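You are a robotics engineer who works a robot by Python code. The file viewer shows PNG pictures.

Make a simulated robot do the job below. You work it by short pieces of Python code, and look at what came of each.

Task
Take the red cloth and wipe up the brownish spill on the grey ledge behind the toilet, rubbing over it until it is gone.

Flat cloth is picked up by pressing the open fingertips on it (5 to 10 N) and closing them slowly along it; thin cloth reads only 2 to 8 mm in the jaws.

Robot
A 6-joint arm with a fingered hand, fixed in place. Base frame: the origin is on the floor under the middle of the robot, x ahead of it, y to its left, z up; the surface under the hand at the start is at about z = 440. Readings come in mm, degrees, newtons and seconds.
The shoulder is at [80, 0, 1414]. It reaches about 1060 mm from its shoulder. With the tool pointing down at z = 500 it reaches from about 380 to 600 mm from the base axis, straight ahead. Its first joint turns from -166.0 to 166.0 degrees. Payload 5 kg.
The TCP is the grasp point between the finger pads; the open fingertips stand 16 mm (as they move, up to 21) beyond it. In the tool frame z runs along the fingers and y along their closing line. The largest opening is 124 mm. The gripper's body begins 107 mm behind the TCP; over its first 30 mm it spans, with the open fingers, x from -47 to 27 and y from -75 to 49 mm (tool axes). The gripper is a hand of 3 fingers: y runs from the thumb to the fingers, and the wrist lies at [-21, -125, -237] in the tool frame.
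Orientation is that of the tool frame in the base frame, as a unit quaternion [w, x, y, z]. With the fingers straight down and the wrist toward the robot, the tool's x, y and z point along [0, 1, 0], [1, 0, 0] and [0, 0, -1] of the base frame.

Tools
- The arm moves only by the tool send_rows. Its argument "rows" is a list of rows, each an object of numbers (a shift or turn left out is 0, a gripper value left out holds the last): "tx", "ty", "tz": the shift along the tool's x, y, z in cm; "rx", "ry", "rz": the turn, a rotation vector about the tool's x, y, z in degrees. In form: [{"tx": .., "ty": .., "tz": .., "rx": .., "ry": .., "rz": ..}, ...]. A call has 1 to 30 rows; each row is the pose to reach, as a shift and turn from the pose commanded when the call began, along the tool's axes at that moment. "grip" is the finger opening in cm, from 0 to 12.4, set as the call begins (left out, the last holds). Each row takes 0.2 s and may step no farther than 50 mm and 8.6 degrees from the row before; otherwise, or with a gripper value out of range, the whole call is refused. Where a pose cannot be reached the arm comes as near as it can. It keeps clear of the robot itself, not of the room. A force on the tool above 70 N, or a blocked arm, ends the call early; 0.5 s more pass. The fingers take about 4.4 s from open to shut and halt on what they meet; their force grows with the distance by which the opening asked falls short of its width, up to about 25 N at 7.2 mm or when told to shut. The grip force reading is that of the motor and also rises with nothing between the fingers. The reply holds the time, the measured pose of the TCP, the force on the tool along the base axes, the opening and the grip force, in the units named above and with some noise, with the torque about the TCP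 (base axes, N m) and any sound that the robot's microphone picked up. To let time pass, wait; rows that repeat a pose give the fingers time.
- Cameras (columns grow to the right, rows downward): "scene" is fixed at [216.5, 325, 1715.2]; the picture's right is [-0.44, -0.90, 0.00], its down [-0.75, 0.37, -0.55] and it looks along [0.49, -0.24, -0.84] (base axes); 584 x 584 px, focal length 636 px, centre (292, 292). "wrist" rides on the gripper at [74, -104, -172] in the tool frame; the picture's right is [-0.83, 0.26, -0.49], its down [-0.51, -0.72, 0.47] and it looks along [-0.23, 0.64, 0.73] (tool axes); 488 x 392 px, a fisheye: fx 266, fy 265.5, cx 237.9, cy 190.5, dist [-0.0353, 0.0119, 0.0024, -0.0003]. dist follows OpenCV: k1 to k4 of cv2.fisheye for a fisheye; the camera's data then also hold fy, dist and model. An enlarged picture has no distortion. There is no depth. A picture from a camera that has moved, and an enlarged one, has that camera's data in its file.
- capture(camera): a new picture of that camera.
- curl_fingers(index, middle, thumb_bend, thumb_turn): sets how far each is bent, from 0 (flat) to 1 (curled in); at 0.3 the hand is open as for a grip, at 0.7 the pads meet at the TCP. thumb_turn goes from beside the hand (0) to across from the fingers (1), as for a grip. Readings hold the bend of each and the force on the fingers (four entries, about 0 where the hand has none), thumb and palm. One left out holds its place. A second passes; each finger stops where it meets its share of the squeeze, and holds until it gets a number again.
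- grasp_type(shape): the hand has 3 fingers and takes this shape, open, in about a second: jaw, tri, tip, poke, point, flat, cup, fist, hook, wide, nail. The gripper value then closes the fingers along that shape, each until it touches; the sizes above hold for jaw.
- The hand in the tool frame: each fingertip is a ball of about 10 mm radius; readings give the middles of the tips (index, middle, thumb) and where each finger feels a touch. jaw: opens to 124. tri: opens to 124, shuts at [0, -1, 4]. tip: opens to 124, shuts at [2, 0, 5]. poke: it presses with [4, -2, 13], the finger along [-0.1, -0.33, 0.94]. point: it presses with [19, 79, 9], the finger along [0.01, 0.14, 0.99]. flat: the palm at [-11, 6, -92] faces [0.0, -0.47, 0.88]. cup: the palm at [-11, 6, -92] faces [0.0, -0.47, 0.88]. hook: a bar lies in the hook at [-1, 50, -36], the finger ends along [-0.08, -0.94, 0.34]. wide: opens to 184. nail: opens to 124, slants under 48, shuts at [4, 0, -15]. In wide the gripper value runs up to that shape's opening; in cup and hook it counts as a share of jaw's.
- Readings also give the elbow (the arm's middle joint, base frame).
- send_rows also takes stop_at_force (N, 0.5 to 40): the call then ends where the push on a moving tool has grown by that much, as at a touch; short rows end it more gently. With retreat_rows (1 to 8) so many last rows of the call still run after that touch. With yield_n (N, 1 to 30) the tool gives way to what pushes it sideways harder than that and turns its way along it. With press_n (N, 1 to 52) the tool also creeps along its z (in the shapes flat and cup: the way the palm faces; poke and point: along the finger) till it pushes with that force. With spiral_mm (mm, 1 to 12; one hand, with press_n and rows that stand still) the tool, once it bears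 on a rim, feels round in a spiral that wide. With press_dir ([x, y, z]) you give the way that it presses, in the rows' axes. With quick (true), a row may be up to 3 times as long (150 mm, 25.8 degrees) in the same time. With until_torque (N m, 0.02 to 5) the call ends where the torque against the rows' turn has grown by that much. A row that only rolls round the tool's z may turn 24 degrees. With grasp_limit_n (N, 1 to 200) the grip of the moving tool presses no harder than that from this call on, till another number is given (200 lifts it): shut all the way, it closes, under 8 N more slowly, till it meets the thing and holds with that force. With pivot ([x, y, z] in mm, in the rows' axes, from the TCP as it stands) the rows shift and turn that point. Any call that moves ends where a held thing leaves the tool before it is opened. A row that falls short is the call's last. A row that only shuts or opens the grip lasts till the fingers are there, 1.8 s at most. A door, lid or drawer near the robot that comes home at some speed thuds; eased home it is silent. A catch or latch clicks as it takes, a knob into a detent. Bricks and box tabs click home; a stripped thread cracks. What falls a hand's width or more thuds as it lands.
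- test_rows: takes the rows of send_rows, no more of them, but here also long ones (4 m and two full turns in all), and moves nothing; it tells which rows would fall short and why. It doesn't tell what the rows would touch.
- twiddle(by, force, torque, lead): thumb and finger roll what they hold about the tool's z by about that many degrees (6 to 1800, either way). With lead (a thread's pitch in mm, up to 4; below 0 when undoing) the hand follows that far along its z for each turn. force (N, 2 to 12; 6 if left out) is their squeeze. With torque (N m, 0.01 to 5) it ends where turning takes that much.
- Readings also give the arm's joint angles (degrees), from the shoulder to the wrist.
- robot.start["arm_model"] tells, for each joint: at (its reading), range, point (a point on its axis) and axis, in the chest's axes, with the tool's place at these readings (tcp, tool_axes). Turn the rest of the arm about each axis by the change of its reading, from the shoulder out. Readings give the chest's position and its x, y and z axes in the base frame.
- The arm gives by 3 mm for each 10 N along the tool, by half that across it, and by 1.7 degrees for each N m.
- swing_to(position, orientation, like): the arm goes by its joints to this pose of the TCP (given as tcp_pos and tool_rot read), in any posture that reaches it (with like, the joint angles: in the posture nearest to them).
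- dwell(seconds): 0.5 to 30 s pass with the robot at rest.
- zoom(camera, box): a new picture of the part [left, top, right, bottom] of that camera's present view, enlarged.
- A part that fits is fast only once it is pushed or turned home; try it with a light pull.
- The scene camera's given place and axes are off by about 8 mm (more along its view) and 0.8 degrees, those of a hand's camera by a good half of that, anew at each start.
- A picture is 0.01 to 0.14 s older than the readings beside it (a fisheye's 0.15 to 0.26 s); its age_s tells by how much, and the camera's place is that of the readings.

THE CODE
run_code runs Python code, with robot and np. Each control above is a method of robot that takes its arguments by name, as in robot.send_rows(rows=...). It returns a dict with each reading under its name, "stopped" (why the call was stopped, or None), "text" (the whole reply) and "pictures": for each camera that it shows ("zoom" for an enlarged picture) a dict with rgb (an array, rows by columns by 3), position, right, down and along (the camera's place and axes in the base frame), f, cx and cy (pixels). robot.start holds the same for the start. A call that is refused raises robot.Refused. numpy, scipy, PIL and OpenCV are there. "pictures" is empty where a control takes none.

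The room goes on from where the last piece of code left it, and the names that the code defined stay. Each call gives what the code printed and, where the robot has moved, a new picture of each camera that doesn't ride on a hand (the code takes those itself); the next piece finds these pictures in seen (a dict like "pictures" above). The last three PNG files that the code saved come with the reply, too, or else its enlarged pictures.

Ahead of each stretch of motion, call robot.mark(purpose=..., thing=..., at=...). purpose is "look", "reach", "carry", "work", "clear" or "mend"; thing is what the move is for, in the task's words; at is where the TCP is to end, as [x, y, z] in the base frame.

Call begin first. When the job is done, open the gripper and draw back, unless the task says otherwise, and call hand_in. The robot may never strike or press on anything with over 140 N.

Request:
begin()

```text
The code runs in /workdir/runs/start0.
time: 0.0
tcp_pos: [764.3, -155.7, 1132.1]
tool_rot: [0.0, 0.707, 0.707, 0.0]
force: [-1.1, -0.5, 0.8]
torque: [0.0, 0.01, -0.02]
gripper_width: 123.7
grasp_force: 0.0
shape: jaw
bend: [0.3, 0.3, 0.3, 0.97]
finger forces: [0.1, 0.1, 0.0, 0.0, 0.1, 0.0]
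fingertips: [[9.4, 70.8, 4.5], [-15.7, 72.0, 4.9], [0.8, -72.4, 1.9]]
joint angles: [17.6, 41.7, 0.0, 94.7, 10.7, -100.6, -12.2]
elbow: [369.9, -90.2, 1130.7]
chest position: [0.2, 0.1, 1413.5]
chest axes: [[1.0, 0.0, 0.0], [0.0, 1.0, 0.0], [0.0, 0.0, 1.0]]
at 0 s; pictures: scene
```

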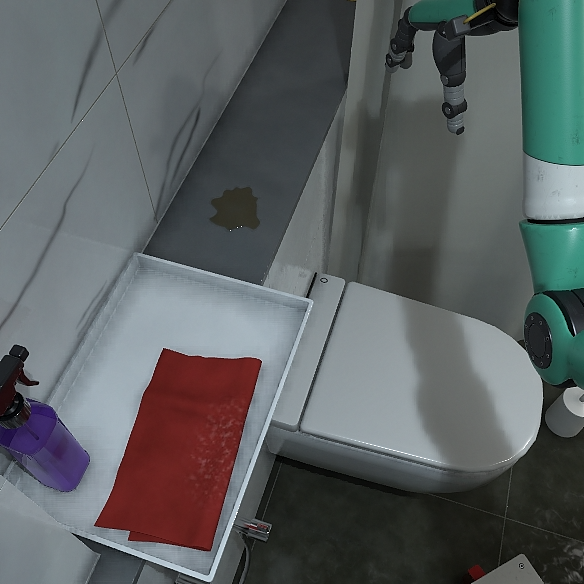

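```python
from PIL import Image
s=robot.start
print({k:v for k,v in s.items() if k not in ('pictures',)})
p=s['pictures']['scene']; print({k:v for k,v in p.items() if k!='rgb'})
Image.fromarray(p['rgb']).resize((1168,1168),Image.LANCZOS).save('scene0.png')
w=robot.capture(camera='wrist'); pw=w['pictures']['wrist']; print({k:v for k,v in pw.items() if k!='rgb'})
Image.fromarray(pw['rgb']).resize((976,784),Image.LANCZOS).save('wrist0.png')
```

```text
{'stopped': None, 'text': 'time: 0.0\ntcp_pos: [764.3, -155.7, 1132.1]\ntool_rot: [0.0, 0.707, 0.707, 0.0]\nforce: [-1.1, -0.5, 0.8]\ntorque: [0.0, 0.01, -0.02]\ngripper_width: 123.7\ngrasp_force: 0.0\nshape: jaw\nbend: [0.3, 0.3, 0.3, 0.97]\nfinger forces: [0.1, 0.1, 0.0, 0.0, 0.1, 0.0]\nfingertips: [[9.4, 70.8, 4.5], [-15.7, 72.0, 4.9], [0.8, -72.4, 1.9]]\njoint angles: [17.6, 41.7, 0.0, 94.7, 10.7, -100.6, -12.2]\nelbow: [369.9, -90.2, 1130.7]\nchest position: [0.2, 0.1, 1413.5]\nchest axes: [[1.0, 0.0, 0.0], [0.0, 1.0, 0.0], [0.0, 0.0, 1.0]]', 'time': 0.0, 'tcp_pos': [764.3, -155.7, 1132.1], 'tool_rot': [0.0, 0.707, 0.707, 0.0], 'force': [-1.1, -0.5, 0.8], 'torque': [0.0, 0.01, -0.02], 'gripper_width': 123.7, 'grasp_force': 0.0, 'shape': 'jaw', 'bend': [0.3, 0.3, 0.3, 0.97], 'finger forces': [0.1, 0.1, 0.0, 0.0, 0.1, 0.0], 'fingertips': [[9.4, 70.8, 4.5], [-15.7, 72.0, 4.9], [0.8, -72.4, 1.9]], 'joint angles': [17.6, 41.7, 0.0, 94.7, 10.7, -100.6, -12.2], 'elbow': [369.9, -90.2, 1130.7], 'chest position': [0.2, 0.1, 1413.5], 'chest axes': [[1.0, 0.0, 0.0], [0.0, 1.0, 0.0], [0.0, 0.0, 1.0]], 'arm_model': {'at': [17.61, 41.73, 0.0, 94.74, 10.67, -100.58, -12.21], 'range': [[-164.0, 164.0], [-66.0, 124.0], [0.0, 0.0], [2.0, 147.0], [-164.0, 164.0], [-115.0, 55.0], [-172.0, 172.0]], 'point': [[79.9, 0.0, 106.9], [80.0, 0.0,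 0.2], [158.9, -25.0, -92.7], [371.4, -92.5, -283.1], [476.1, -125.7, -225.0], [640.4, -177.8, -43.6], [682.6, -177.8, -99.5]], 'axis': [[0.0, 0.0, -1.0], [-0.3025, -0.9532, 0.0], [0.0, 0.0, 0.0], [-0.3025, -0.9532, 0.0], [0.6565, -0.2083, 0.725], [-0.1693, -0.9773, -0.1275], [0.602, -0.0002, -0.7985]], 'slides': [False, False, False, False, False, False, False], 'tcp': [765.3, -156.5, -281.0], 'tool_axes': [[0.0005, 1.0, 0.0002], [1.0, -0.0005, 0.0002], [0.0002, 0.0002, -1.0]]}}
{'position': array([ 216.5,  325. , 1715.2]), 'right': array([-0.44 , -0.898,  0.   ]), 'down': array([-0.7506,  0.3677, -0.549 ]), 'along': array([ 0.4931, -0.2416, -0.8358]), 'f': 635.6, 'cx': 292.0, 'cy': 292.0, 'age_s': 0.035}
{'position': array([ 661. ,  -83.1, 1304.5]), 'right': array([ 0.2604, -0.8304,  0.4926]), 'down': array([-0.7218, -0.5063, -0.4719]), 'along': array([ 0.6413, -0.2327, -0.7312]), 'f': 266.0, 'cx': 237.9, 'cy': 190.5, 'fy': 265.5, 'dist': array([-0.0353,  0.0119,  0.0024, -0.0003]), 'model': 'fisheye', 'age_s': 0.163}
at 0 s; pictures: scene0.png, wrist0.png
```

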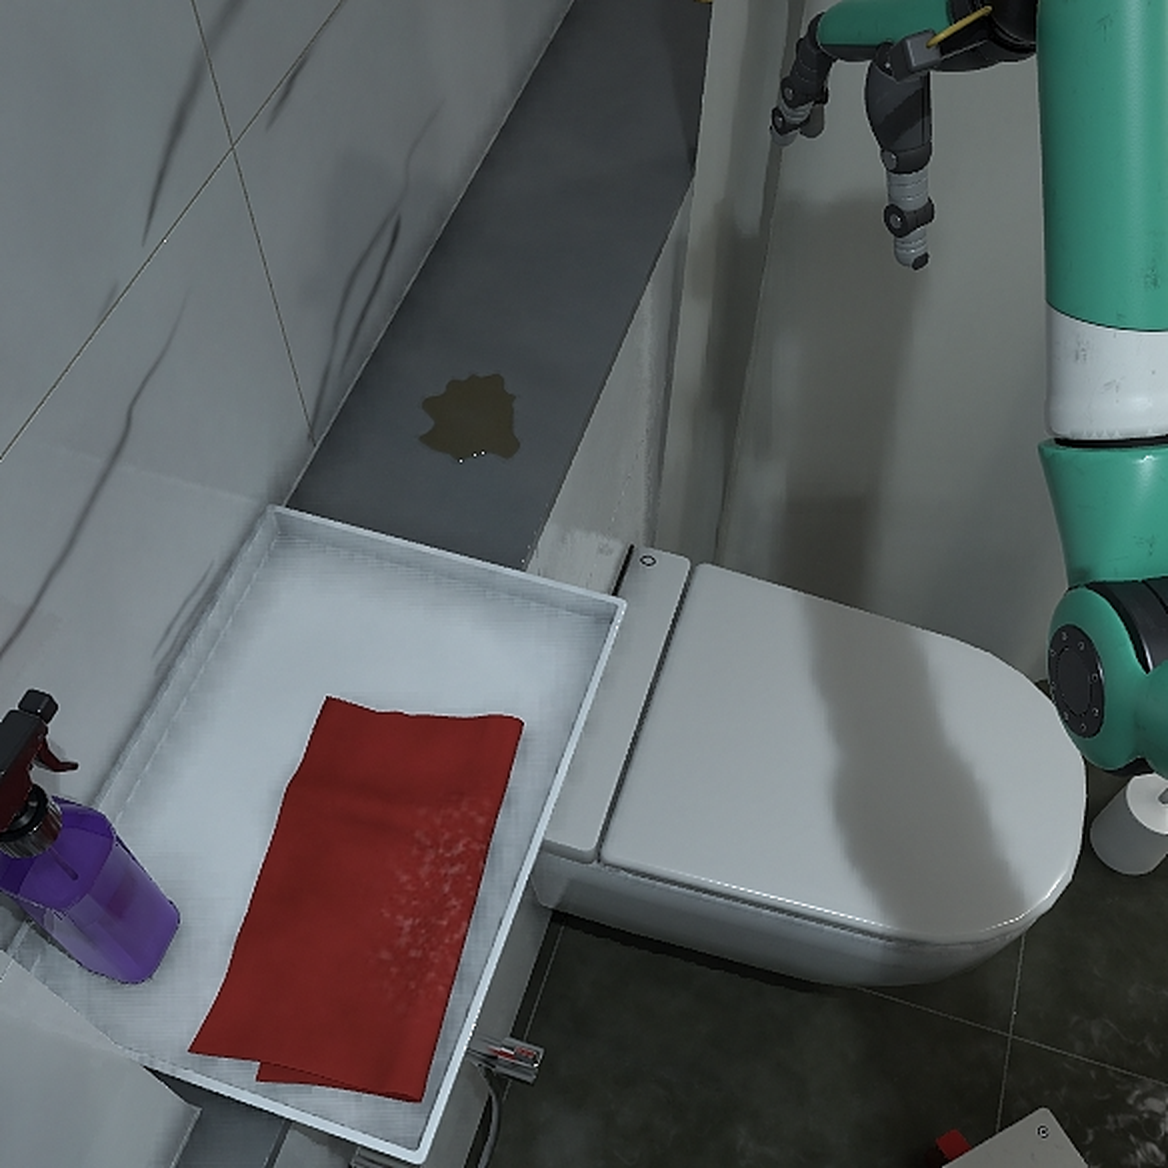

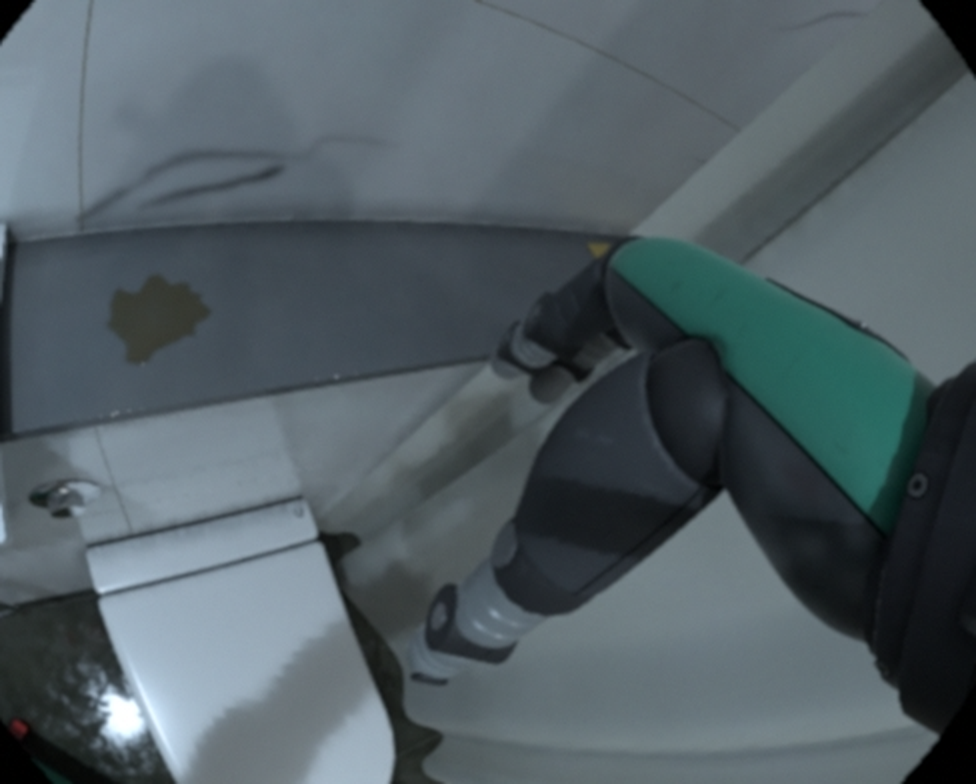

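```python
import cv2
from scipy.spatial.transform import Rotation as Rot
def ray(p,u,v):
    if p.get('model')=='fisheye':
        K=np.array([[p['f'],0,p['cx']],[0,p['fy'],p['cy']],[0,0,1]])
        x,y=cv2.fisheye.undistortPoints(np.array([[[u,v]]],float),K,np.array(p['dist'],float))[0,0]
    else:
        x=(u-p['cx'])/p['f']; y=(v-p['cy'])/p.get('fy',p['f'])
    d=x*np.array(p['right'])+y*np.array(p['down'])+np.array(p['along'])
    return np.array(p['position'],float), d/np.linalg.norm(d)
def tri(*rays):
    A=np.zeros((3,3));b=np.zeros(3)
    for o,d in rays:
        M=np.eye(3)-np.outer(d,d);A+=M;b+=M@o
    X=np.linalg.solve(A,b)
    return X,[np.linalg.norm(np.cross(X-o,d)) for o,d in rays]
def onz(p,u,v,z):
    o,d=ray(p,u,v);return o+d*(z-o[2])/d[2]
def proj(p,X):
    q=np.array(X,float)-p['position'];c=np.array([q@p['right'],q@p['down'],q@p['along']])
    if p.get('model')=='fisheye':
        r=np.hypot(c[0],c[1]);th=np.arctan2(r,c[2]);k=p['dist']
        td=th*(1+k[0]*th**2+k[1]*th**4+k[2]*th**6+k[3]*th**8)
        return np.array([p['cx']+p['f']*td*c[0]/r,p['cy']+p['fy']*td*c[1]/r])
    return np.array([p['cx']+p['f']*c[0]/c[2],p['cy']+p['f']*c[1]/c[2]])
ps=p; pw0=pw
z1=robot.zoom(camera='scene',box=[170,150,300,280])['pictures']['zoom']
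z2=robot.zoom(camera='wrist',box=[0,90,140,230])['pictures']['zoom']
for z in (z1,z2): print({k:v for k,v in z.items() if k!='rgb'}, z['rgb'].shape)
Image.fromarray(z1['rgb']).save('z1.png');Image.fromarray(z2['rgb']).save('z2.png')
print(tri(ray(ps,236,208),ray(pw,78,158)))
```

```text
{'position': array([ 216.5,  325. , 1715.2]), 'right': array([-0.44 , -0.898,  0.   ]), 'down': array([-0.7506,  0.3677, -0.549 ]), 'along': array([ 0.4931, -0.2416, -0.8358]), 'f': 2855.5, 'cx': 548.1, 'cy': 637.9, 'age_s': 0.035} (584, 584, 3)
{'position': array([ 661. ,  -83.1, 1304.5]), 'right': array([ 0.2604, -0.8304,  0.4926]), 'down': array([-0.7218, -0.5063, -0.4719]), 'along': array([ 0.6413, -0.2327, -0.7312]), 'f': 478.4, 'cx': 674.3, 'cy': 334.4, 'age_s': 0.163} (488, 488, 3)
(array([899.26727492,  94.54266563, 883.85565352]), [np.float64(3.7288322074102727), np.float64(3.72883220741001)])
at 0 s; pictures: z1.png, z2.png
```

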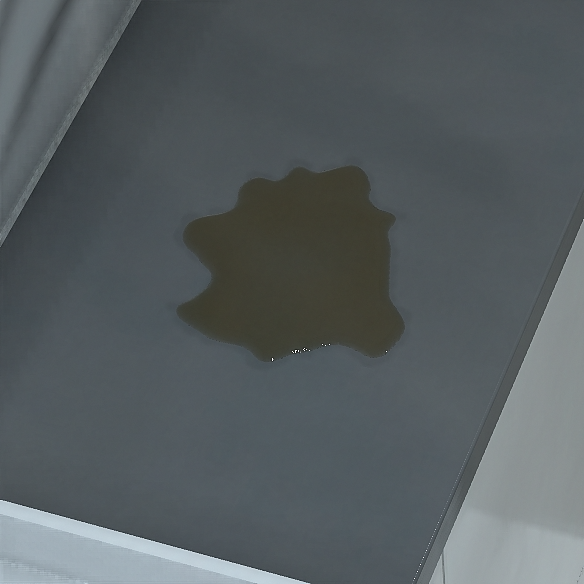

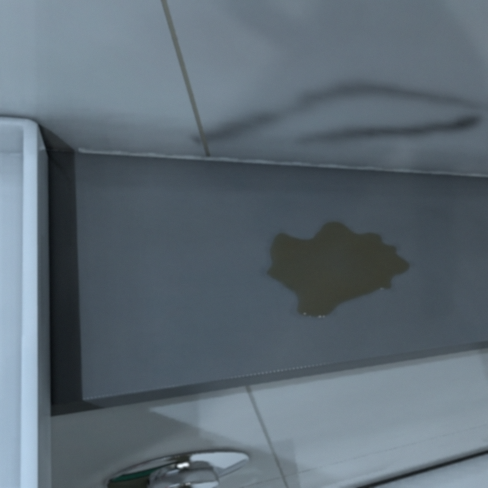

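```python
np.set_printoptions(precision=1,suppress=True)
for a,b in [((386,353),(313,316)),((178,312),(278,234)),((185,232),(333,223)),((360,168),(409,265)),((268,360),(267,272)),((395,218),(388,287))]:
    print(tri(ray(z1,*a),ray(z2,*b)))
print('joint',tri(ray(ps,157.5,222),ray(z2,208,155)))
print('tray corner',tri(ray(ps,136,253),ray(z2,36,120)))
for z in (880,):
  for n,uv in dict(wall1=(143,251),wall2=(286,0),front1=(263,285),front2=(346,90),spill=(236,208)).items(): print(n,onz(ps,*uv,z))
for z in (890,900,920,940):
  print(z)
  for n,uv in dict(c1=(164,348),c2=(262,359),c3=(211,550),c4=(95,525),t1=(136,253),t2=(313,301),t3=(211,582),bott=(65,480)).items(): print(n,onz(ps,*uv,z))
z3=robot.zoom(camera='scene',box=[0,240,344,584])['pictures']['zoom']
Image.fromarray(z3['rgb']).resize((1168,1168),Image.LANCZOS).save('z3.png')
z4=robot.zoom(camera='wrist',box=[0,170,140,310])['pictures']['zoom']
Image.fromarray(z4['rgb']).save('z4.png')
```

```text
(array([849. ,  80.9, 878.3]), [np.float64(2.469180822661441), np.float64(2.4691808226615164)])
(array([896.6, 145. , 884.5]), [np.float64(2.4153403446726798), np.float64(2.4153403446728534)])
(array([936.1, 126.7, 879.9]), [np.float64(2.522794612162402), np.float64(2.5227946121624836)])
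(array([934.5,  53.6, 882.9]), [np.float64(2.195541272265902), np.float64(2.1955412722663925)])
(array([859.1, 124.5, 887.8]), [np.float64(1.4808099590902652), np.float64(1.480809959090075)])
(array([902.1,  52.7, 885.6]), [np.float64(2.669983170913755), np.float64(2.6699831709137567)])
joint (array([927.9, 226.6, 888.1]), [np.float64(1.6659221728040898), np.float64(1.6659221728042437)])
tray corner (array([864.4, 281.5, 914.1]), [np.float64(1.2565367175235327), np.float64(1.25653671752357)])
wall1 [889.2 267.8 880. ]
wall2 [1421.7 -250.4  880. ]
front1 [741.4 119.  880. ]
front2 [1093.3 -224.1  880. ]
spill [907.1  94.  880. ]
890
c1 [697.7 298.5 890. ]
c2 [617.9 176.8 890. ]
c3 [407.1 342.2 890. ]
c4 [498.4 461.5 890. ]
t1 [882.3 280.  890. ]
t2 [674.2  64.7 890. ]
t3 [373.5 355.8 890. ]
bott [570.5 480.3 890. ]
900
c1 [691.9 298.9 900. ]
c2 [613.1 178.6 900. ]
c3 [404.8 342.  900. ]
c4 [495.  459.8 900. ]
t1 [874.2 280.5 900. ]
t2 [668.7  67.9 900. ]
t3 [371.6 355.5 900. ]
bott [566.2 478.4 900. ]
920
c1 [680.2 299.5 920. ]
c2 [603.3 182.2 920. ]
c3 [400.1 341.6 920. ]
c4 [488.2 456.5 920. ]
t1 [858.1 281.6 920. ]
t2 [657.6  74.2 920. ]
t3 [367.8 354.7 920. ]
bott [557.6 474.7 920. ]
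940
c1 [668.5 300.1 940. ]
c2 [593.6 185.8 940. ]
c3 [395.5 341.2 940. ]
c4 [481.4 453.2 940. ]
t1 [841.9 282.7 940. ]
t2 [646.5  80.5 940. ]
t3 [364. 354. 940.]
bott [549.1 470.9 940. ]
at 0 s; pictures: z3.png, z4.png
```

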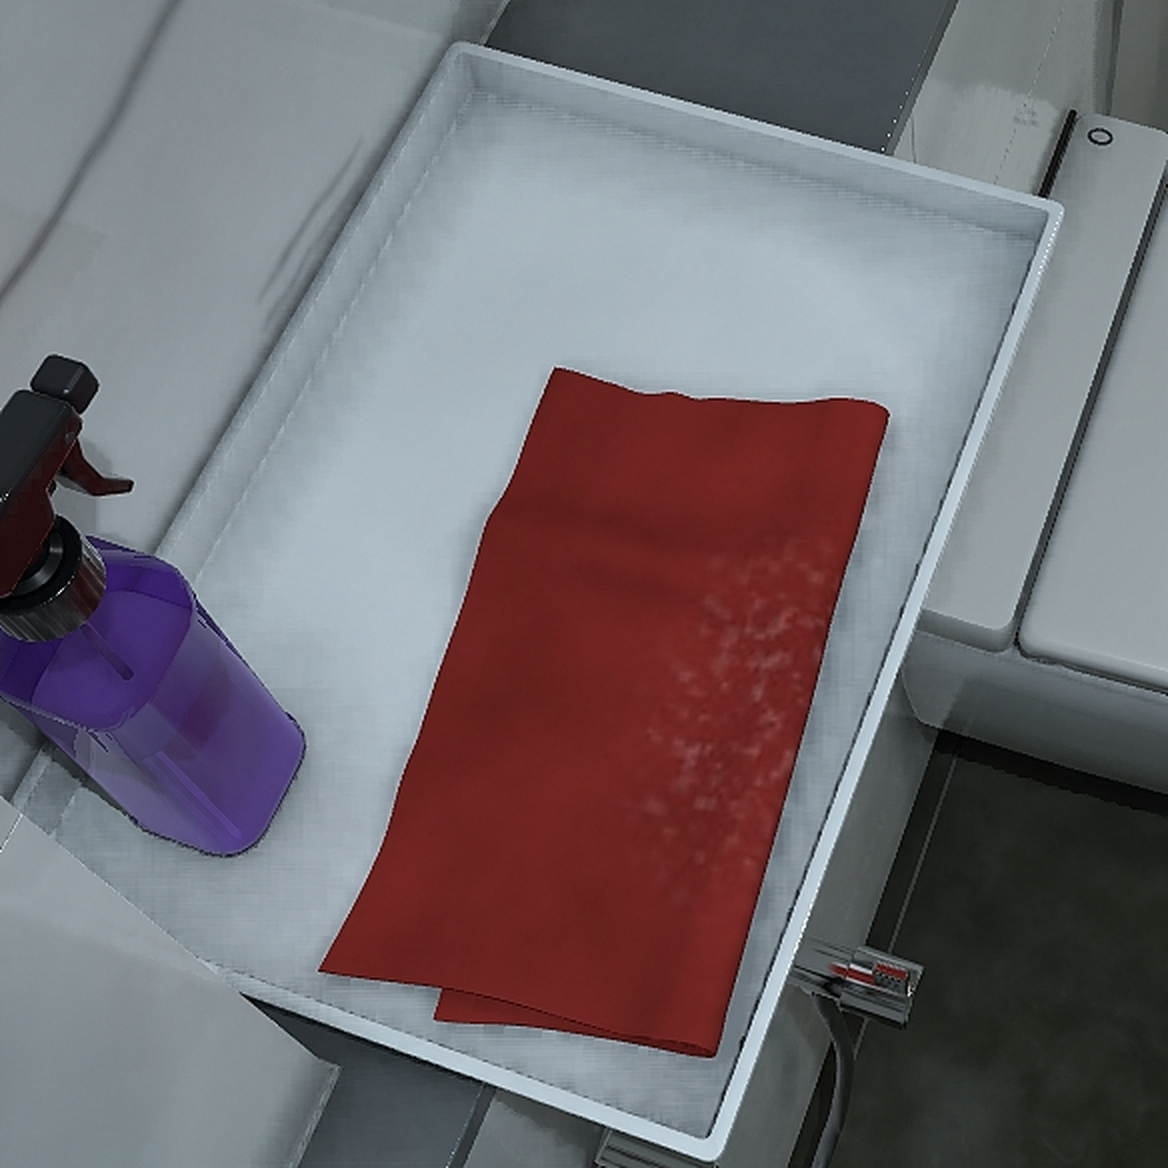

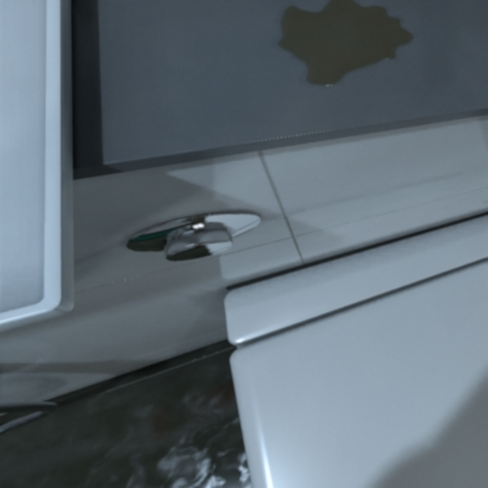

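```python
A=np.array([0.716,-0.698,0]);N=np.array([0.698,0.716,0]);Z=np.array([0,0,1.])
def L(a,n,z): return a*A+n*N+z*Z
def an(X): return np.array([X@A,X@N,X[2]])
R0=np.array([[0,1,0],[1,0,0],[0,0,-1.]])
def ori(yaw,tilt=0):
    # tilt>0: fingers point forward (toward tool y)
    return Rot.from_euler('z',yaw,degrees=True).as_matrix()@Rot.from_euler('y',-tilt,degrees=True).as_matrix()@R0
def pose(r):
    q=r['tool_rot'];return np.array(r['tcp_pos'],float),Rot.from_quat([q[1],q[2],q[3],q[0]]).as_matrix()
def mkrows(cur,poses):
    P,R=cur;rows=[]
    for p_,R_ in poses:
        t=R.T@(np.array(p_)-P)/10;rv=Rot.from_matrix(R.T@R_).as_rotvec(degrees=True)
        rows.append(dict(tx=float(t[0]),ty=float(t[1]),tz=float(t[2]),rx=float(rv[0]),ry=float(rv[1]),rz=float(rv[2])))
    return rows
def rint(Ra,Rb,s): return Ra@Rot.from_rotvec(s*Rot.from_matrix(Ra.T@Rb).as_rotvec()).as_matrix()
def bez(pts,Ra,Rb,n,ease=True):
    from math import comb
    pts=np.array(pts,float);k=len(pts)-1;t=np.linspace(0,1,400)
    C=sum(comb(k,i)*((1-t)**(k-i)*t**i)[:,None]*pts[i] for i in range(k+1))
    S=np.r_[0,np.cumsum(np.linalg.norm(np.diff(C,axis=0),axis=1))];out=[]
    for i in range(1,n+1):
        u=i/n;s_=(0.35*u+0.65*(1-np.cos(np.pi*u))/2) if ease else u
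        out.append((np.array([np.interp(s_*S[-1],S,C[:,j]) for j in range(3)]),rint(Ra,Rb,s_)))
    return out
def show(r):
    print({k:r.get(k) for k in ('stopped','time','tcp_pos','tool_rot','force','torque','gripper_width','grasp_force','finger forces','joint angles')}, 'a,n,z',an(np.array(r['tcp_pos'])))
cur=pose(s)
print('tray corner front',an(tri(ray(ps,312.5,300.5),ray(z4,60,306))[0]))
for n,uv in dict(c1=(164,348),c2=(262,359),c3=(211,550),c4=(95,525),c5=(128,540),bott1=(89,460),bott2=(68,492),pillar=(100,555),front=(145,560)).items(): print(n,an(onz(ps,*uv,888)))
for nm,P,R in [('above',L(195,622,1000),ori(-12)),('pinch',L(195,622,900),ori(-12)),('lift',L(230,622,1120),ori(-12))]+[(f'w{a},{n},{t}',L(a,n,900),ori(0,t)) for t in (0,10,15) for a,n in ((580,696),(650,740),(660,660),(500,740))]:
    print(nm,P,robot.test_rows(rows=mkrows(cur,[(P,R)]))['text'])
```

```text
tray corner front [418.2 510.3 921.2]
c1 [292.1 701.5 888. ]
c2 [320.  558.4 888. ]
c3 [ 52.9 529.5 888. ]
c4 [ 35. 679. 888.]
c5 [ 31.7 631.7 888. ]
bott1 [107.1 726.  888. ]
bott2 [ 61.  731.6 888. ]
pillar [  5.2 656.5 888. ]
front [ 17.1 601.6 888. ]
above [ 573.8  309.2 1000. ] every row is in reach
fingertips at the last pose, as now bent (base frame): [[646.0, 303.0, 996.0], [642.0, 278.0, 995.0], [505.0, 324.0, 998.0]]
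pinch [573.8 309.2 900. ] every row is in reach
fingertips at the last pose, as now bent (base frame): [[646.0, 303.0, 896.0], [642.0, 278.0, 895.0], [505.0, 324.0, 898.0]]
lift [ 598.8  284.8 1120. ] every row is in reach
fingertips at the last pose, as now bent (base frame): [[671.0, 278.0, 1116.0], [667.0, 253.0, 1115.0], [530.0, 299.0, 1118.0]]
w580,696,0 [901.1  93.5 900. ] every row is in reach
fingertips at the last pose, as now bent (base frame): [[973.0, 102.0, 896.0], [974.0, 77.0, 895.0], [830.0, 93.0, 898.0]]
w650,740,0 [981.9  76.1 900. ] would fall short: row 1 (row 1: the arm is stretched; short by 53.0 mm and 0.0 degrees; no clear posture reaches the last pose from here)
fingertips at the last pose, as now bent (base frame): [[1054.0, 84.0, 896.0], [1055.0, 59.0, 895.0], [911.0, 75.0, 898.0]]
w660,660,0 [933.2  11.9 900. ] every row is in reach
fingertips at the last pose, as now bent (base frame): [[1005.0, 20.0, 896.0], [1006.0, -5.0, 895.0], [862.0, 11.0, 898.0]]
w500,740,0 [874.5 180.8 900. ] every row is in reach
fingertips at the last pose, as now bent (base frame): [[947.0, 189.0, 896.0], [948.0, 164.0, 895.0], [804.0, 180.0, 898.0]]
w580,696,10 [901.1  93.5 900. ] every row is in reach
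fingertips at the last pose, as now bent (base frame): [[973.0, 102.0, 909.0], [974.0, 77.0, 908.0], [832.0, 93.0, 886.0]]
w650,740,10 [981.9  76.1 900. ] would fall short: row 1 (row 1: the arm is stretched; short by 17.0 mm and 0.0 degrees; no clear posture reaches the last pose from here)
fingertips at the last pose, as now bent (base frame): [[1054.0, 84.0, 909.0], [1055.0, 59.0, 908.0], [913.0, 75.0, 886.0]]
w660,660,10 [933.2  11.9 900. ] every row is in reach
fingertips at the last pose, as now bent (base frame): [[1005.0, 20.0, 909.0], [1006.0, -5.0, 908.0], [864.0, 11.0, 886.0]]
w500,740,10 [874.5 180.8 900. ] every row is in reach
fingertips at the last pose, as now bent (base frame): [[946.0, 189.0, 909.0], [948.0, 164.0, 908.0], [805.0, 180.0, 886.0]]
w580,696,15 [901.1  93.5 900. ] every row is in reach
fingertips at the last pose, as now bent (base frame): [[972.0, 102.0, 915.0], [973.0, 77.0, 914.0], [833.0, 93.0, 880.0]]
w650,740,15 [981.9  76.1 900. ] would fall short: row 1 (row 1: the arm is stretched; short by 3.0 mm and 0.0 degrees; no clear posture reaches the last pose from here)
fingertips at the last pose, as now bent (base frame): [[1053.0, 84.0, 915.0], [1054.0, 59.0, 914.0], [914.0, 75.0, 880.0]]
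w660,660,15 [933.2  11.9 900. ] every row is in reach
fingertips at the last pose, as now bent (base frame): [[1004.0, 20.0, 915.0], [1005.0, -5.0, 914.0], [865.0, 11.0, 880.0]]
w500,740,15 [874.5 180.8 900. ] every row is in reach
fingertips at the last pose, as now bent (base frame): [[945.0, 189.0, 915.0], [947.0, 164.0, 914.0], [807.0, 180.0, 880.0]]
at 0 s; pictures: scene
```

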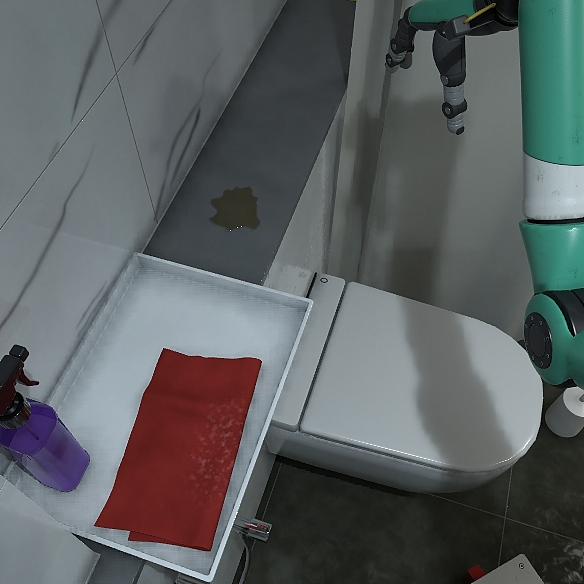

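```python
Rg=ori(-12,1.0)
P1=L(200,622,975)
robot.mark(purpose='reach',thing='red cloth',at=L(200,622,903).tolist())
path=bez([cur[0],P1+[10,-25,130],P1],cur[1],Rg,18)
rows=mkrows(cur,path)
print(robot.test_rows(rows=rows)['text'])
r=robot.send_rows(rows=rows);show(r);cmd=path[-1]
pw1=robot.capture(camera='wrist')['pictures']['wrist']
Image.fromarray(pw1['rgb']).resize((976,784),Image.LANCZOS).save('wrist1.png')
```

```text
every row is in reach
fingertips at the last pose, as now bent (base frame): [[650.0, 299.0, 973.0], [646.0, 274.0, 972.0], [508.0, 320.0, 972.0]]
{'stopped': None, 'time': 4.1, 'tcp_pos': [578.0, 305.5, 975.5], 'tool_rot': [0.008, 0.777, 0.629, 0.004], 'force': [-0.3, -0.3, 0.0], 'torque': [-0.01, -0.01, 0.01], 'gripper_width': 123.7, 'grasp_force': 0.1, 'finger forces': [0.0, 0.1, 0.0, 0.1, 0.0, 0.0], 'joint angles': [-40.3, 17.2, 0.0, 108.4, -29.7, -98.8, 40.5]} a,n,z [200.6 622.2 975.5]
at 4 s; pictures: scene, wrist1.png
```

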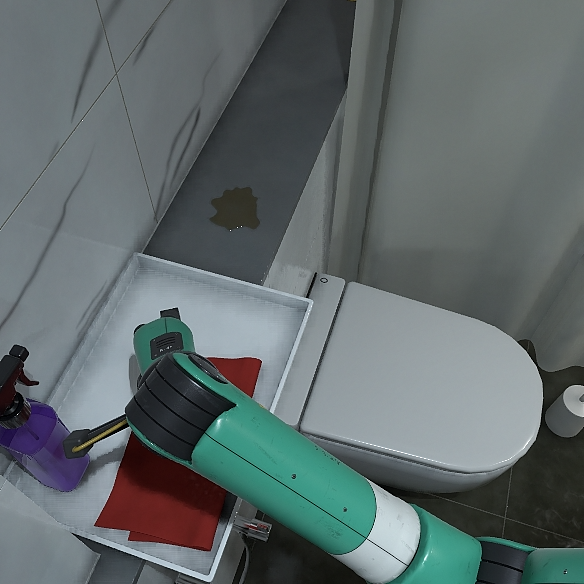

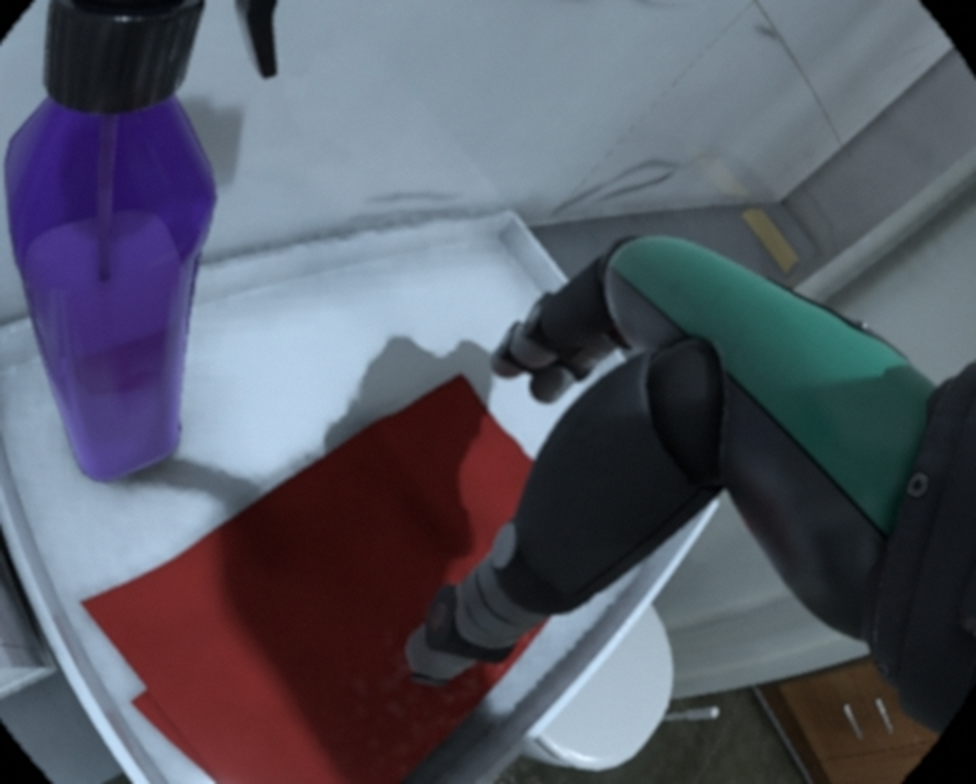

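```python
for n,a,b in [('c1',(556/2,368/2),(463/2,374/2)),('c4',(319/2,970/2),(82/2,602/2)),('c5',(435/2,1020/2),(133/2,703/2)),('tray',(456/2,43/2),(513/2,210/2)),('trig',(132/2,486/2),(268/2,75/2)),('pillar',(340/2,1067/2),(52/2,668/2))]:
    X,e=tri(ray(z3,*a),ray(pw1,*b));print(n,X,an(X),e)
print(tri(ray(z2,36,120),ray(pw1,513/2,210/2)))
for t in [[650.0, 299.0, 890], [646.0, 274.0, 890], [508.0, 320.0, 890]]: print(an(np.array(t)),proj(pw1,t)*2,proj(z3,t)*2)
```

```text
c1 [671.3 299.4 930.7] [271.7 682.9 930.7] [np.float64(2.1996262144676804), np.float64(2.199626214467879)]
c4 [500.1 459.9 882.1] [ 37.  678.4 882.1] [np.float64(4.224607280737457), np.float64(4.224607280737514)]
c5 [462.  425.  893.3] [ 34.2 626.7 893.3] [np.float64(4.5893181097362765), np.float64(4.589318109736199)]
tray [837.9 280.5 941.6] [404.1 785.7 941.6] [np.float64(5.656426622527655), np.float64(5.656426622527645)]
trig [ 606.   436.4 1081.9] [ 129.2  735.5 1081.9] [np.float64(5.516769396997853), np.float64(5.516769396997925)]
pillar [463.7 464.6 883.1] [  7.7 656.3 883.1] [np.float64(2.2818807345663377), np.float64(2.281880734566282)]
(array([857.7, 268.7, 927.3]), [np.float64(1.2413752673394245), np.float64(1.2413752673393723)])
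[256.7 667.8 890. ] [427.3 432.4] [594.3 456.7]
[271.3 647.1 890. ] [463.2 450.9] [653.2 440.9]
[140.4 583.7 890. ] [356.6 665.3] [671.4 777.5]
at 4 s; pictures: none, as the robot has not moved
```

```python
path=[(L(197,622,z),Rg) for z in (966,950,936,926)]
r=robot.send_rows(rows=mkrows(cmd,path));show(r);cmd=path[-1]
path=[(L(197,622,z),Rg) for z in np.arange(923,886,-3.0)]
r=robot.send_rows(rows=mkrows(cmd,path),stop_at_force=3);show(r);print(r['text'])
```

```text
{'stopped': None, 'time': 5.3, 'tcp_pos': [576.6, 306.5, 925.3], 'tool_rot': [0.008, 0.777, 0.629, 0.004], 'force': [0.9, 0.6, -0.2], 'torque': [0.0, -0.01, 0.03], 'gripper_width': 123.7, 'grasp_force': 0.0, 'finger forces': [0.0, 0.0, 0.0, 0.0, 0.0, 0.0], 'joint angles': [-40.6, 14.1, 0.0, 104.3, -29.5, -92.7, 44.2]} a,n,z [198.9 621.9 925.3]
{'stopped': "stopped in row 4: the force on the tool changed by as much as was asked; the commanded pose now lies on the row's line, as far along as the tool got", 'time': 6.6, 'tcp_pos': [576.7, 308.3, 920.4], 'tool_rot': [0.008, 0.777, 0.629, 0.004], 'force': [0.2, 0.1, 1.6], 'torque': [0.06, 0.05, -0.02], 'gripper_width': 123.8, 'grasp_force': 0.0, 'finger forces': [0.1, 0.0, 0.1, 0.1, 0.0, 0.0], 'joint angles': [-40.6, 13.9, 0.0, 103.9, -29.4, -92.1, 44.6]} a,n,z [197.7 623.3 920.4]
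time: 6.6
tcp_pos: [576.7, 308.3, 920.4]
tool_rot: [0.008, 0.777, 0.629, 0.004]
force: [0.2, 0.1, 1.6]
torque: [0.06, 0.05, -0.02]
gripper_width: 123.8
grasp_force: 0.0
shape: jaw
bend: [0.3, 0.3, 0.3, 0.97]
finger forces: [0.1, 0.0, 0.1, 0.1, 0.0, 0.0]
fingertips: [[9.4, 70.8, 4.5], [-15.7, 72.0, 4.9], [0.2, -73.3, 1.5]]
joint angles: [-40.6, 13.9, 0.0, 103.9, -29.4, -92.1, 44.6]
elbow: [186.1, 88.7, 1019.6]
joints allow a turn about the tool's z of: [40.0, -140.0]
chest position: [0.2, 0.1, 1413.5]
chest axes: [[1.0, 0.0, 0.0], [0.0, 1.0, 0.0], [0.0, 0.0, 1.0]]
stopped in row 4: the force on the tool changed by as much as was asked; the commanded pose now lies on the row's line, as far along as the tool got
at 7 s; pictures: scene
```

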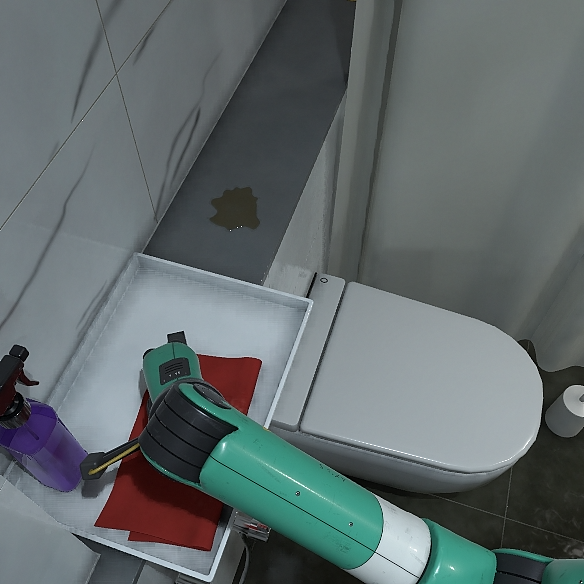

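```python
pw2=robot.capture(camera='wrist')['pictures']['wrist']
Image.fromarray(pw2['rgb']).resize((976,784),Image.LANCZOS).save('wrist2.png')
```

```text
at 7 s; pictures: wrist2.png
```

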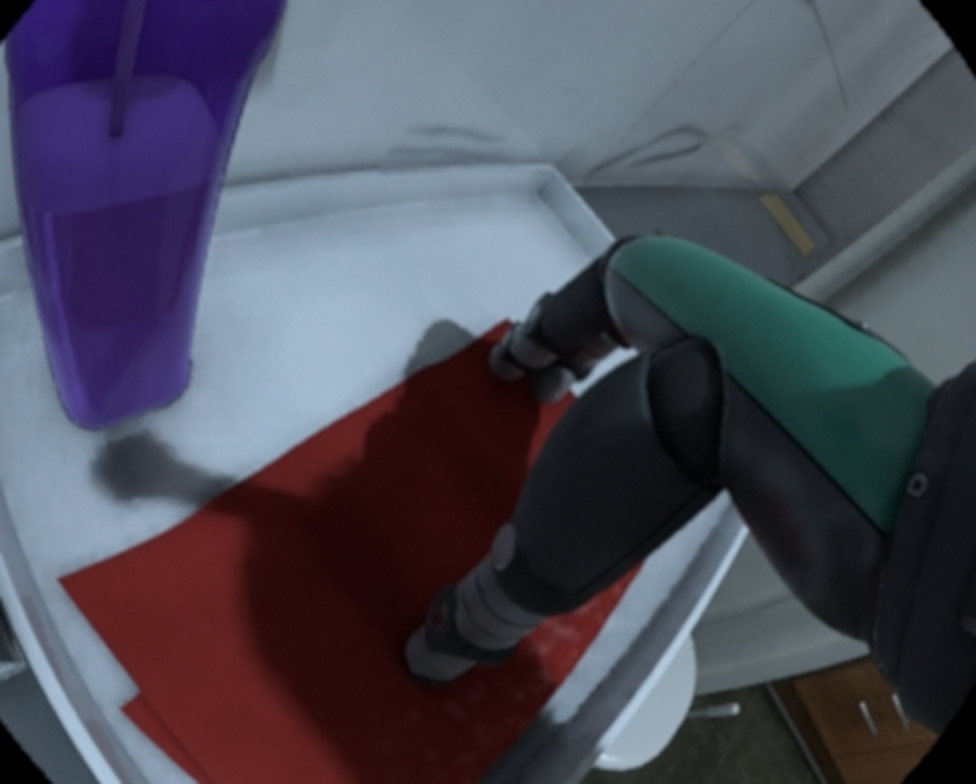

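```python
still=lambda n:[dict(tx=0,ty=0,tz=0) for _ in range(n)]
r=robot.send_rows(rows=still(4),press_n=7);show(r);print(r['fingertips'])
r=robot.send_rows(rows=still(22),press_n=7,grip=0);print(r['text'])
pw3=robot.capture(camera='wrist')['pictures']['wrist']
Image.fromarray(pw3['rgb']).resize((976,784),Image.LANCZOS).save('wrist3.png')
```

```text
{'stopped': None, 'time': 7.9, 'tcp_pos': [576.2, 307.7, 920.6], 'tool_rot': [0.008, 0.777, 0.629, 0.005], 'force': [0.0, -0.3, 7.3], 'torque': [-0.03, 0.16, 0.01], 'gripper_width': 118.2, 'grasp_force': 0.0, 'finger forces': [0.0, 0.0, 0.0, 0.1, 0.0, 0.0], 'joint angles': [-40.6, 13.8, 0.0, 103.8, -29.5, -91.9, 44.7]} a,n,z [197.8 622.5 920.6]
[[9.4, 70.8, 4.5], [-15.7, 72.0, 4.9], [0.2, -73.3, 1.5]]
time: 17.2
tcp_pos: [576.1, 307.0, 922.9]
tool_rot: [0.006, 0.777, 0.63, 0.006]
force: [-1.1, -0.9, 7.1]
mean force: [-1.0, -0.6, 6.87]
torque: [0.03, 0.13, 0.03]
gripper_width: 0.3
grasp_force: 25.0
shape: jaw
bend: [0.7, 0.71, 0.68, 1.0]
finger forces: [0.1, 0.0, 0.0, 0.0, 0.1, 0.1]
fingertips: [[12.2, 3.2, 5.5], [-16.0, 2.6, 3.8], [-0.3, -16.4, 3.8]]
joint angles: [-40.6, 13.9, 0.0, 104.1, -29.3, -92.3, 44.6]
elbow: [184.3, 90.7, 1018.5]
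joints allow a turn about the tool's z of: [40.0, -140.0]
chest position: [0.0, -0.0, 1413.5]
chest axes: [[1.0, 0.0, 0.0002], [0.0, 1.0, 0.0001], [-0.0002, -0.0001, 1.0]]
at 17 s; pictures: scene, wrist3.png
```

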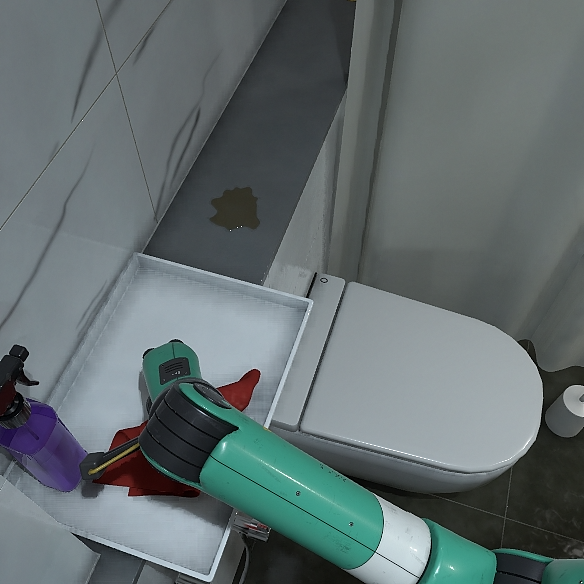

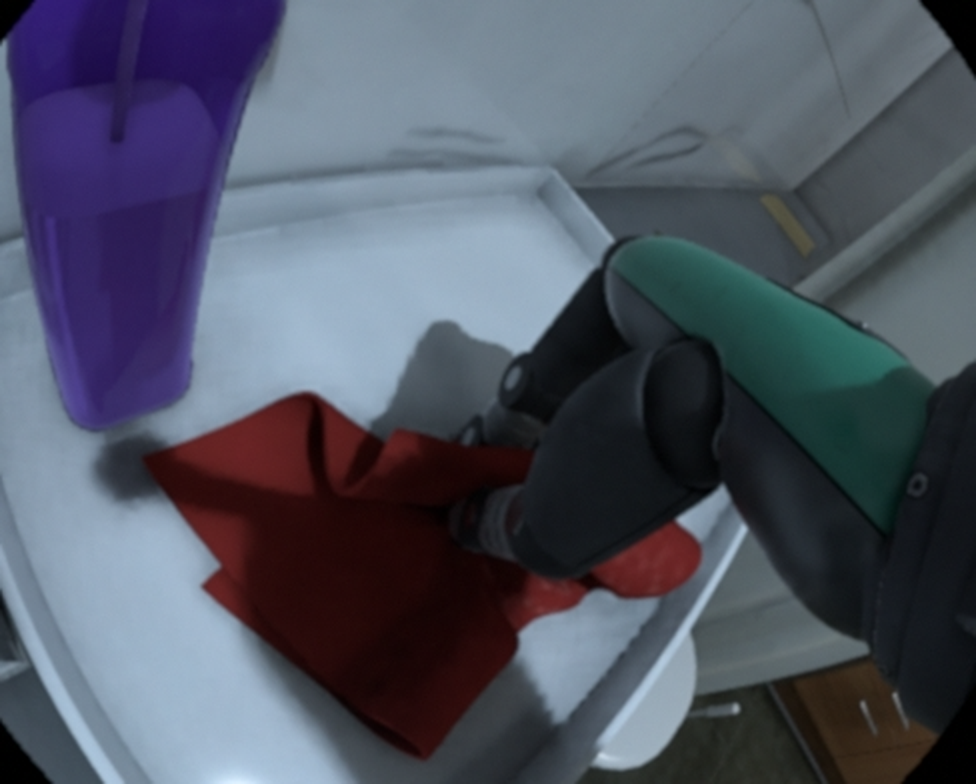

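```python
cur=pose(r)
robot.mark(purpose='carry',thing='red cloth',at=L(570,690,915).tolist())
P2=L(310,640,1090)
path=bez([cur[0],cur[0]+[0,0,140],P2],cur[1],ori(-12,3),12)
rows=mkrows(cur,path)
print(robot.test_rows(rows=rows)['text'])
r=robot.send_rows(rows=rows);print(r['text']);cmd=path[-1]
pw4=robot.capture(camera='wrist')['pictures']['wrist']
Image.fromarray(pw4['rgb']).resize((976,784),Image.LANCZOS).save('wrist4.png')
```

```text
every row is in reach
fingertips at the last pose, as now bent (base frame): [[674.0, 252.0, 1082.0], [668.0, 226.0, 1083.0], [653.0, 245.0, 1082.0]]
time: 19.9
tcp_pos: [668.1, 241.2, 1086.2]
tool_rot: [0.02, 0.777, 0.629, 0.015]
force: [-0.2, -0.2, -0.1]
torque: [-0.02, 0.03, 0.0]
gripper_width: 0.3
grasp_force: 24.7
shape: jaw
bend: [0.7, 0.71, 0.68, 1.0]
finger forces: [0.0, 0.0, 0.1, 0.0, 0.0, 0.0]
fingertips: [[12.2, 3.2, 5.5], [-16.0, 2.6, 3.8], [0.5, -15.6, 3.9]]
joint angles: [-29.1, 29.4, 0.0, 108.4, -26.0, -104.1, 26.9]
elbow: [288.3, 117.0, 1071.5]
joints allow a turn about the tool's z of: [30.0, -100.0]
chest position: [0.4, -0.0, 1413.5]
chest axes: [[1.0, 0.0, -0.0002], [0.0, 1.0, 0.0001], [0.0002, -0.0001, 1.0]]
at 20 s; pictures: scene, wrist4.png
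```

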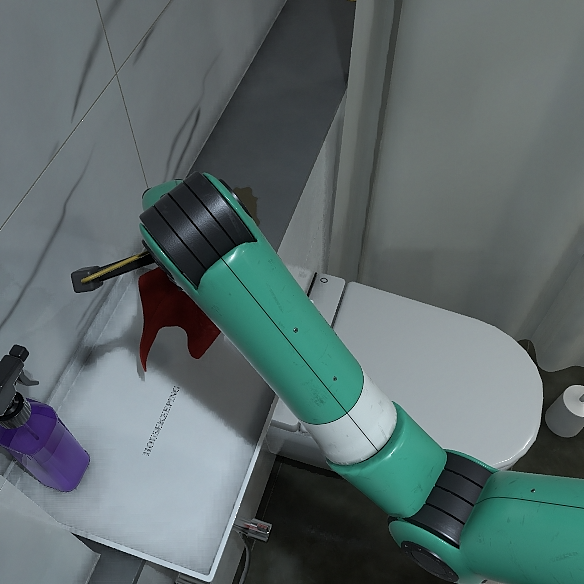

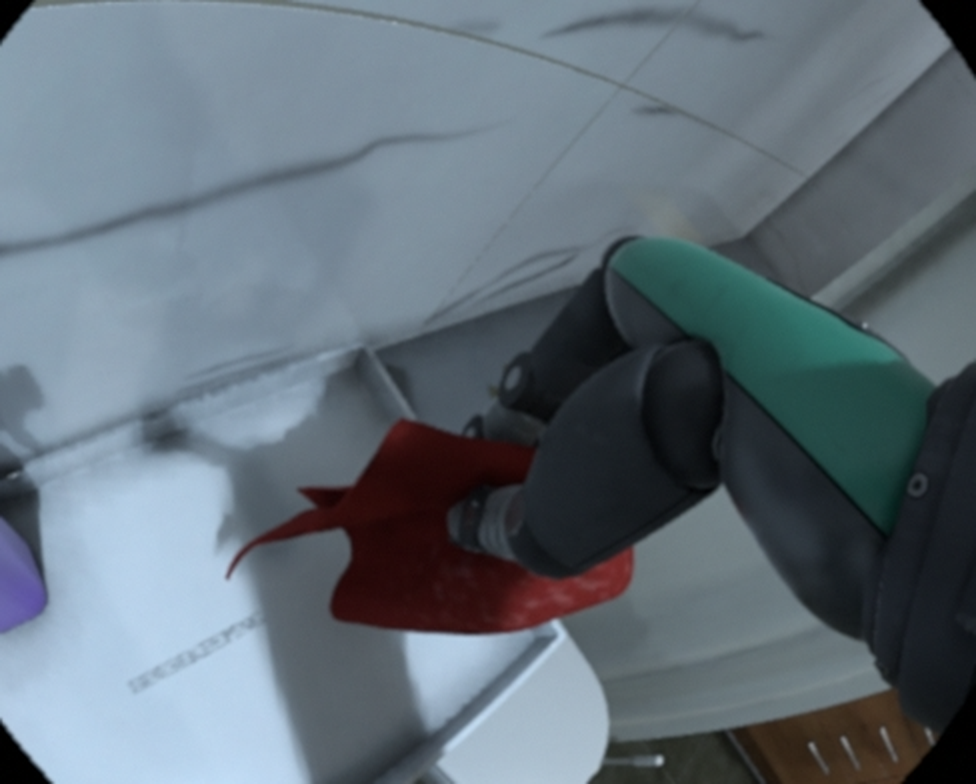

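```python
z5=robot.zoom(camera='wrist',box=[140,10,350,220])['pictures']['zoom']
z6=robot.zoom(camera='wrist',box=[40,170,300,392])['pictures']['zoom']
z7=robot.zoom(camera='scene',box=[70,250,290,470])['pictures']['zoom']
for n,z in (('z5',z5),('z6',z6),('z7',z7)):
    im=Image.fromarray(z['rgb']);print(im.size);im.resize((im.width*2,im.height*2),Image.LANCZOS).save(n+'.png')
```

```text
(488, 488)
(488, 488)
(584, 584)
at 21 s; pictures: z5.png, z6.png, z7.png
```

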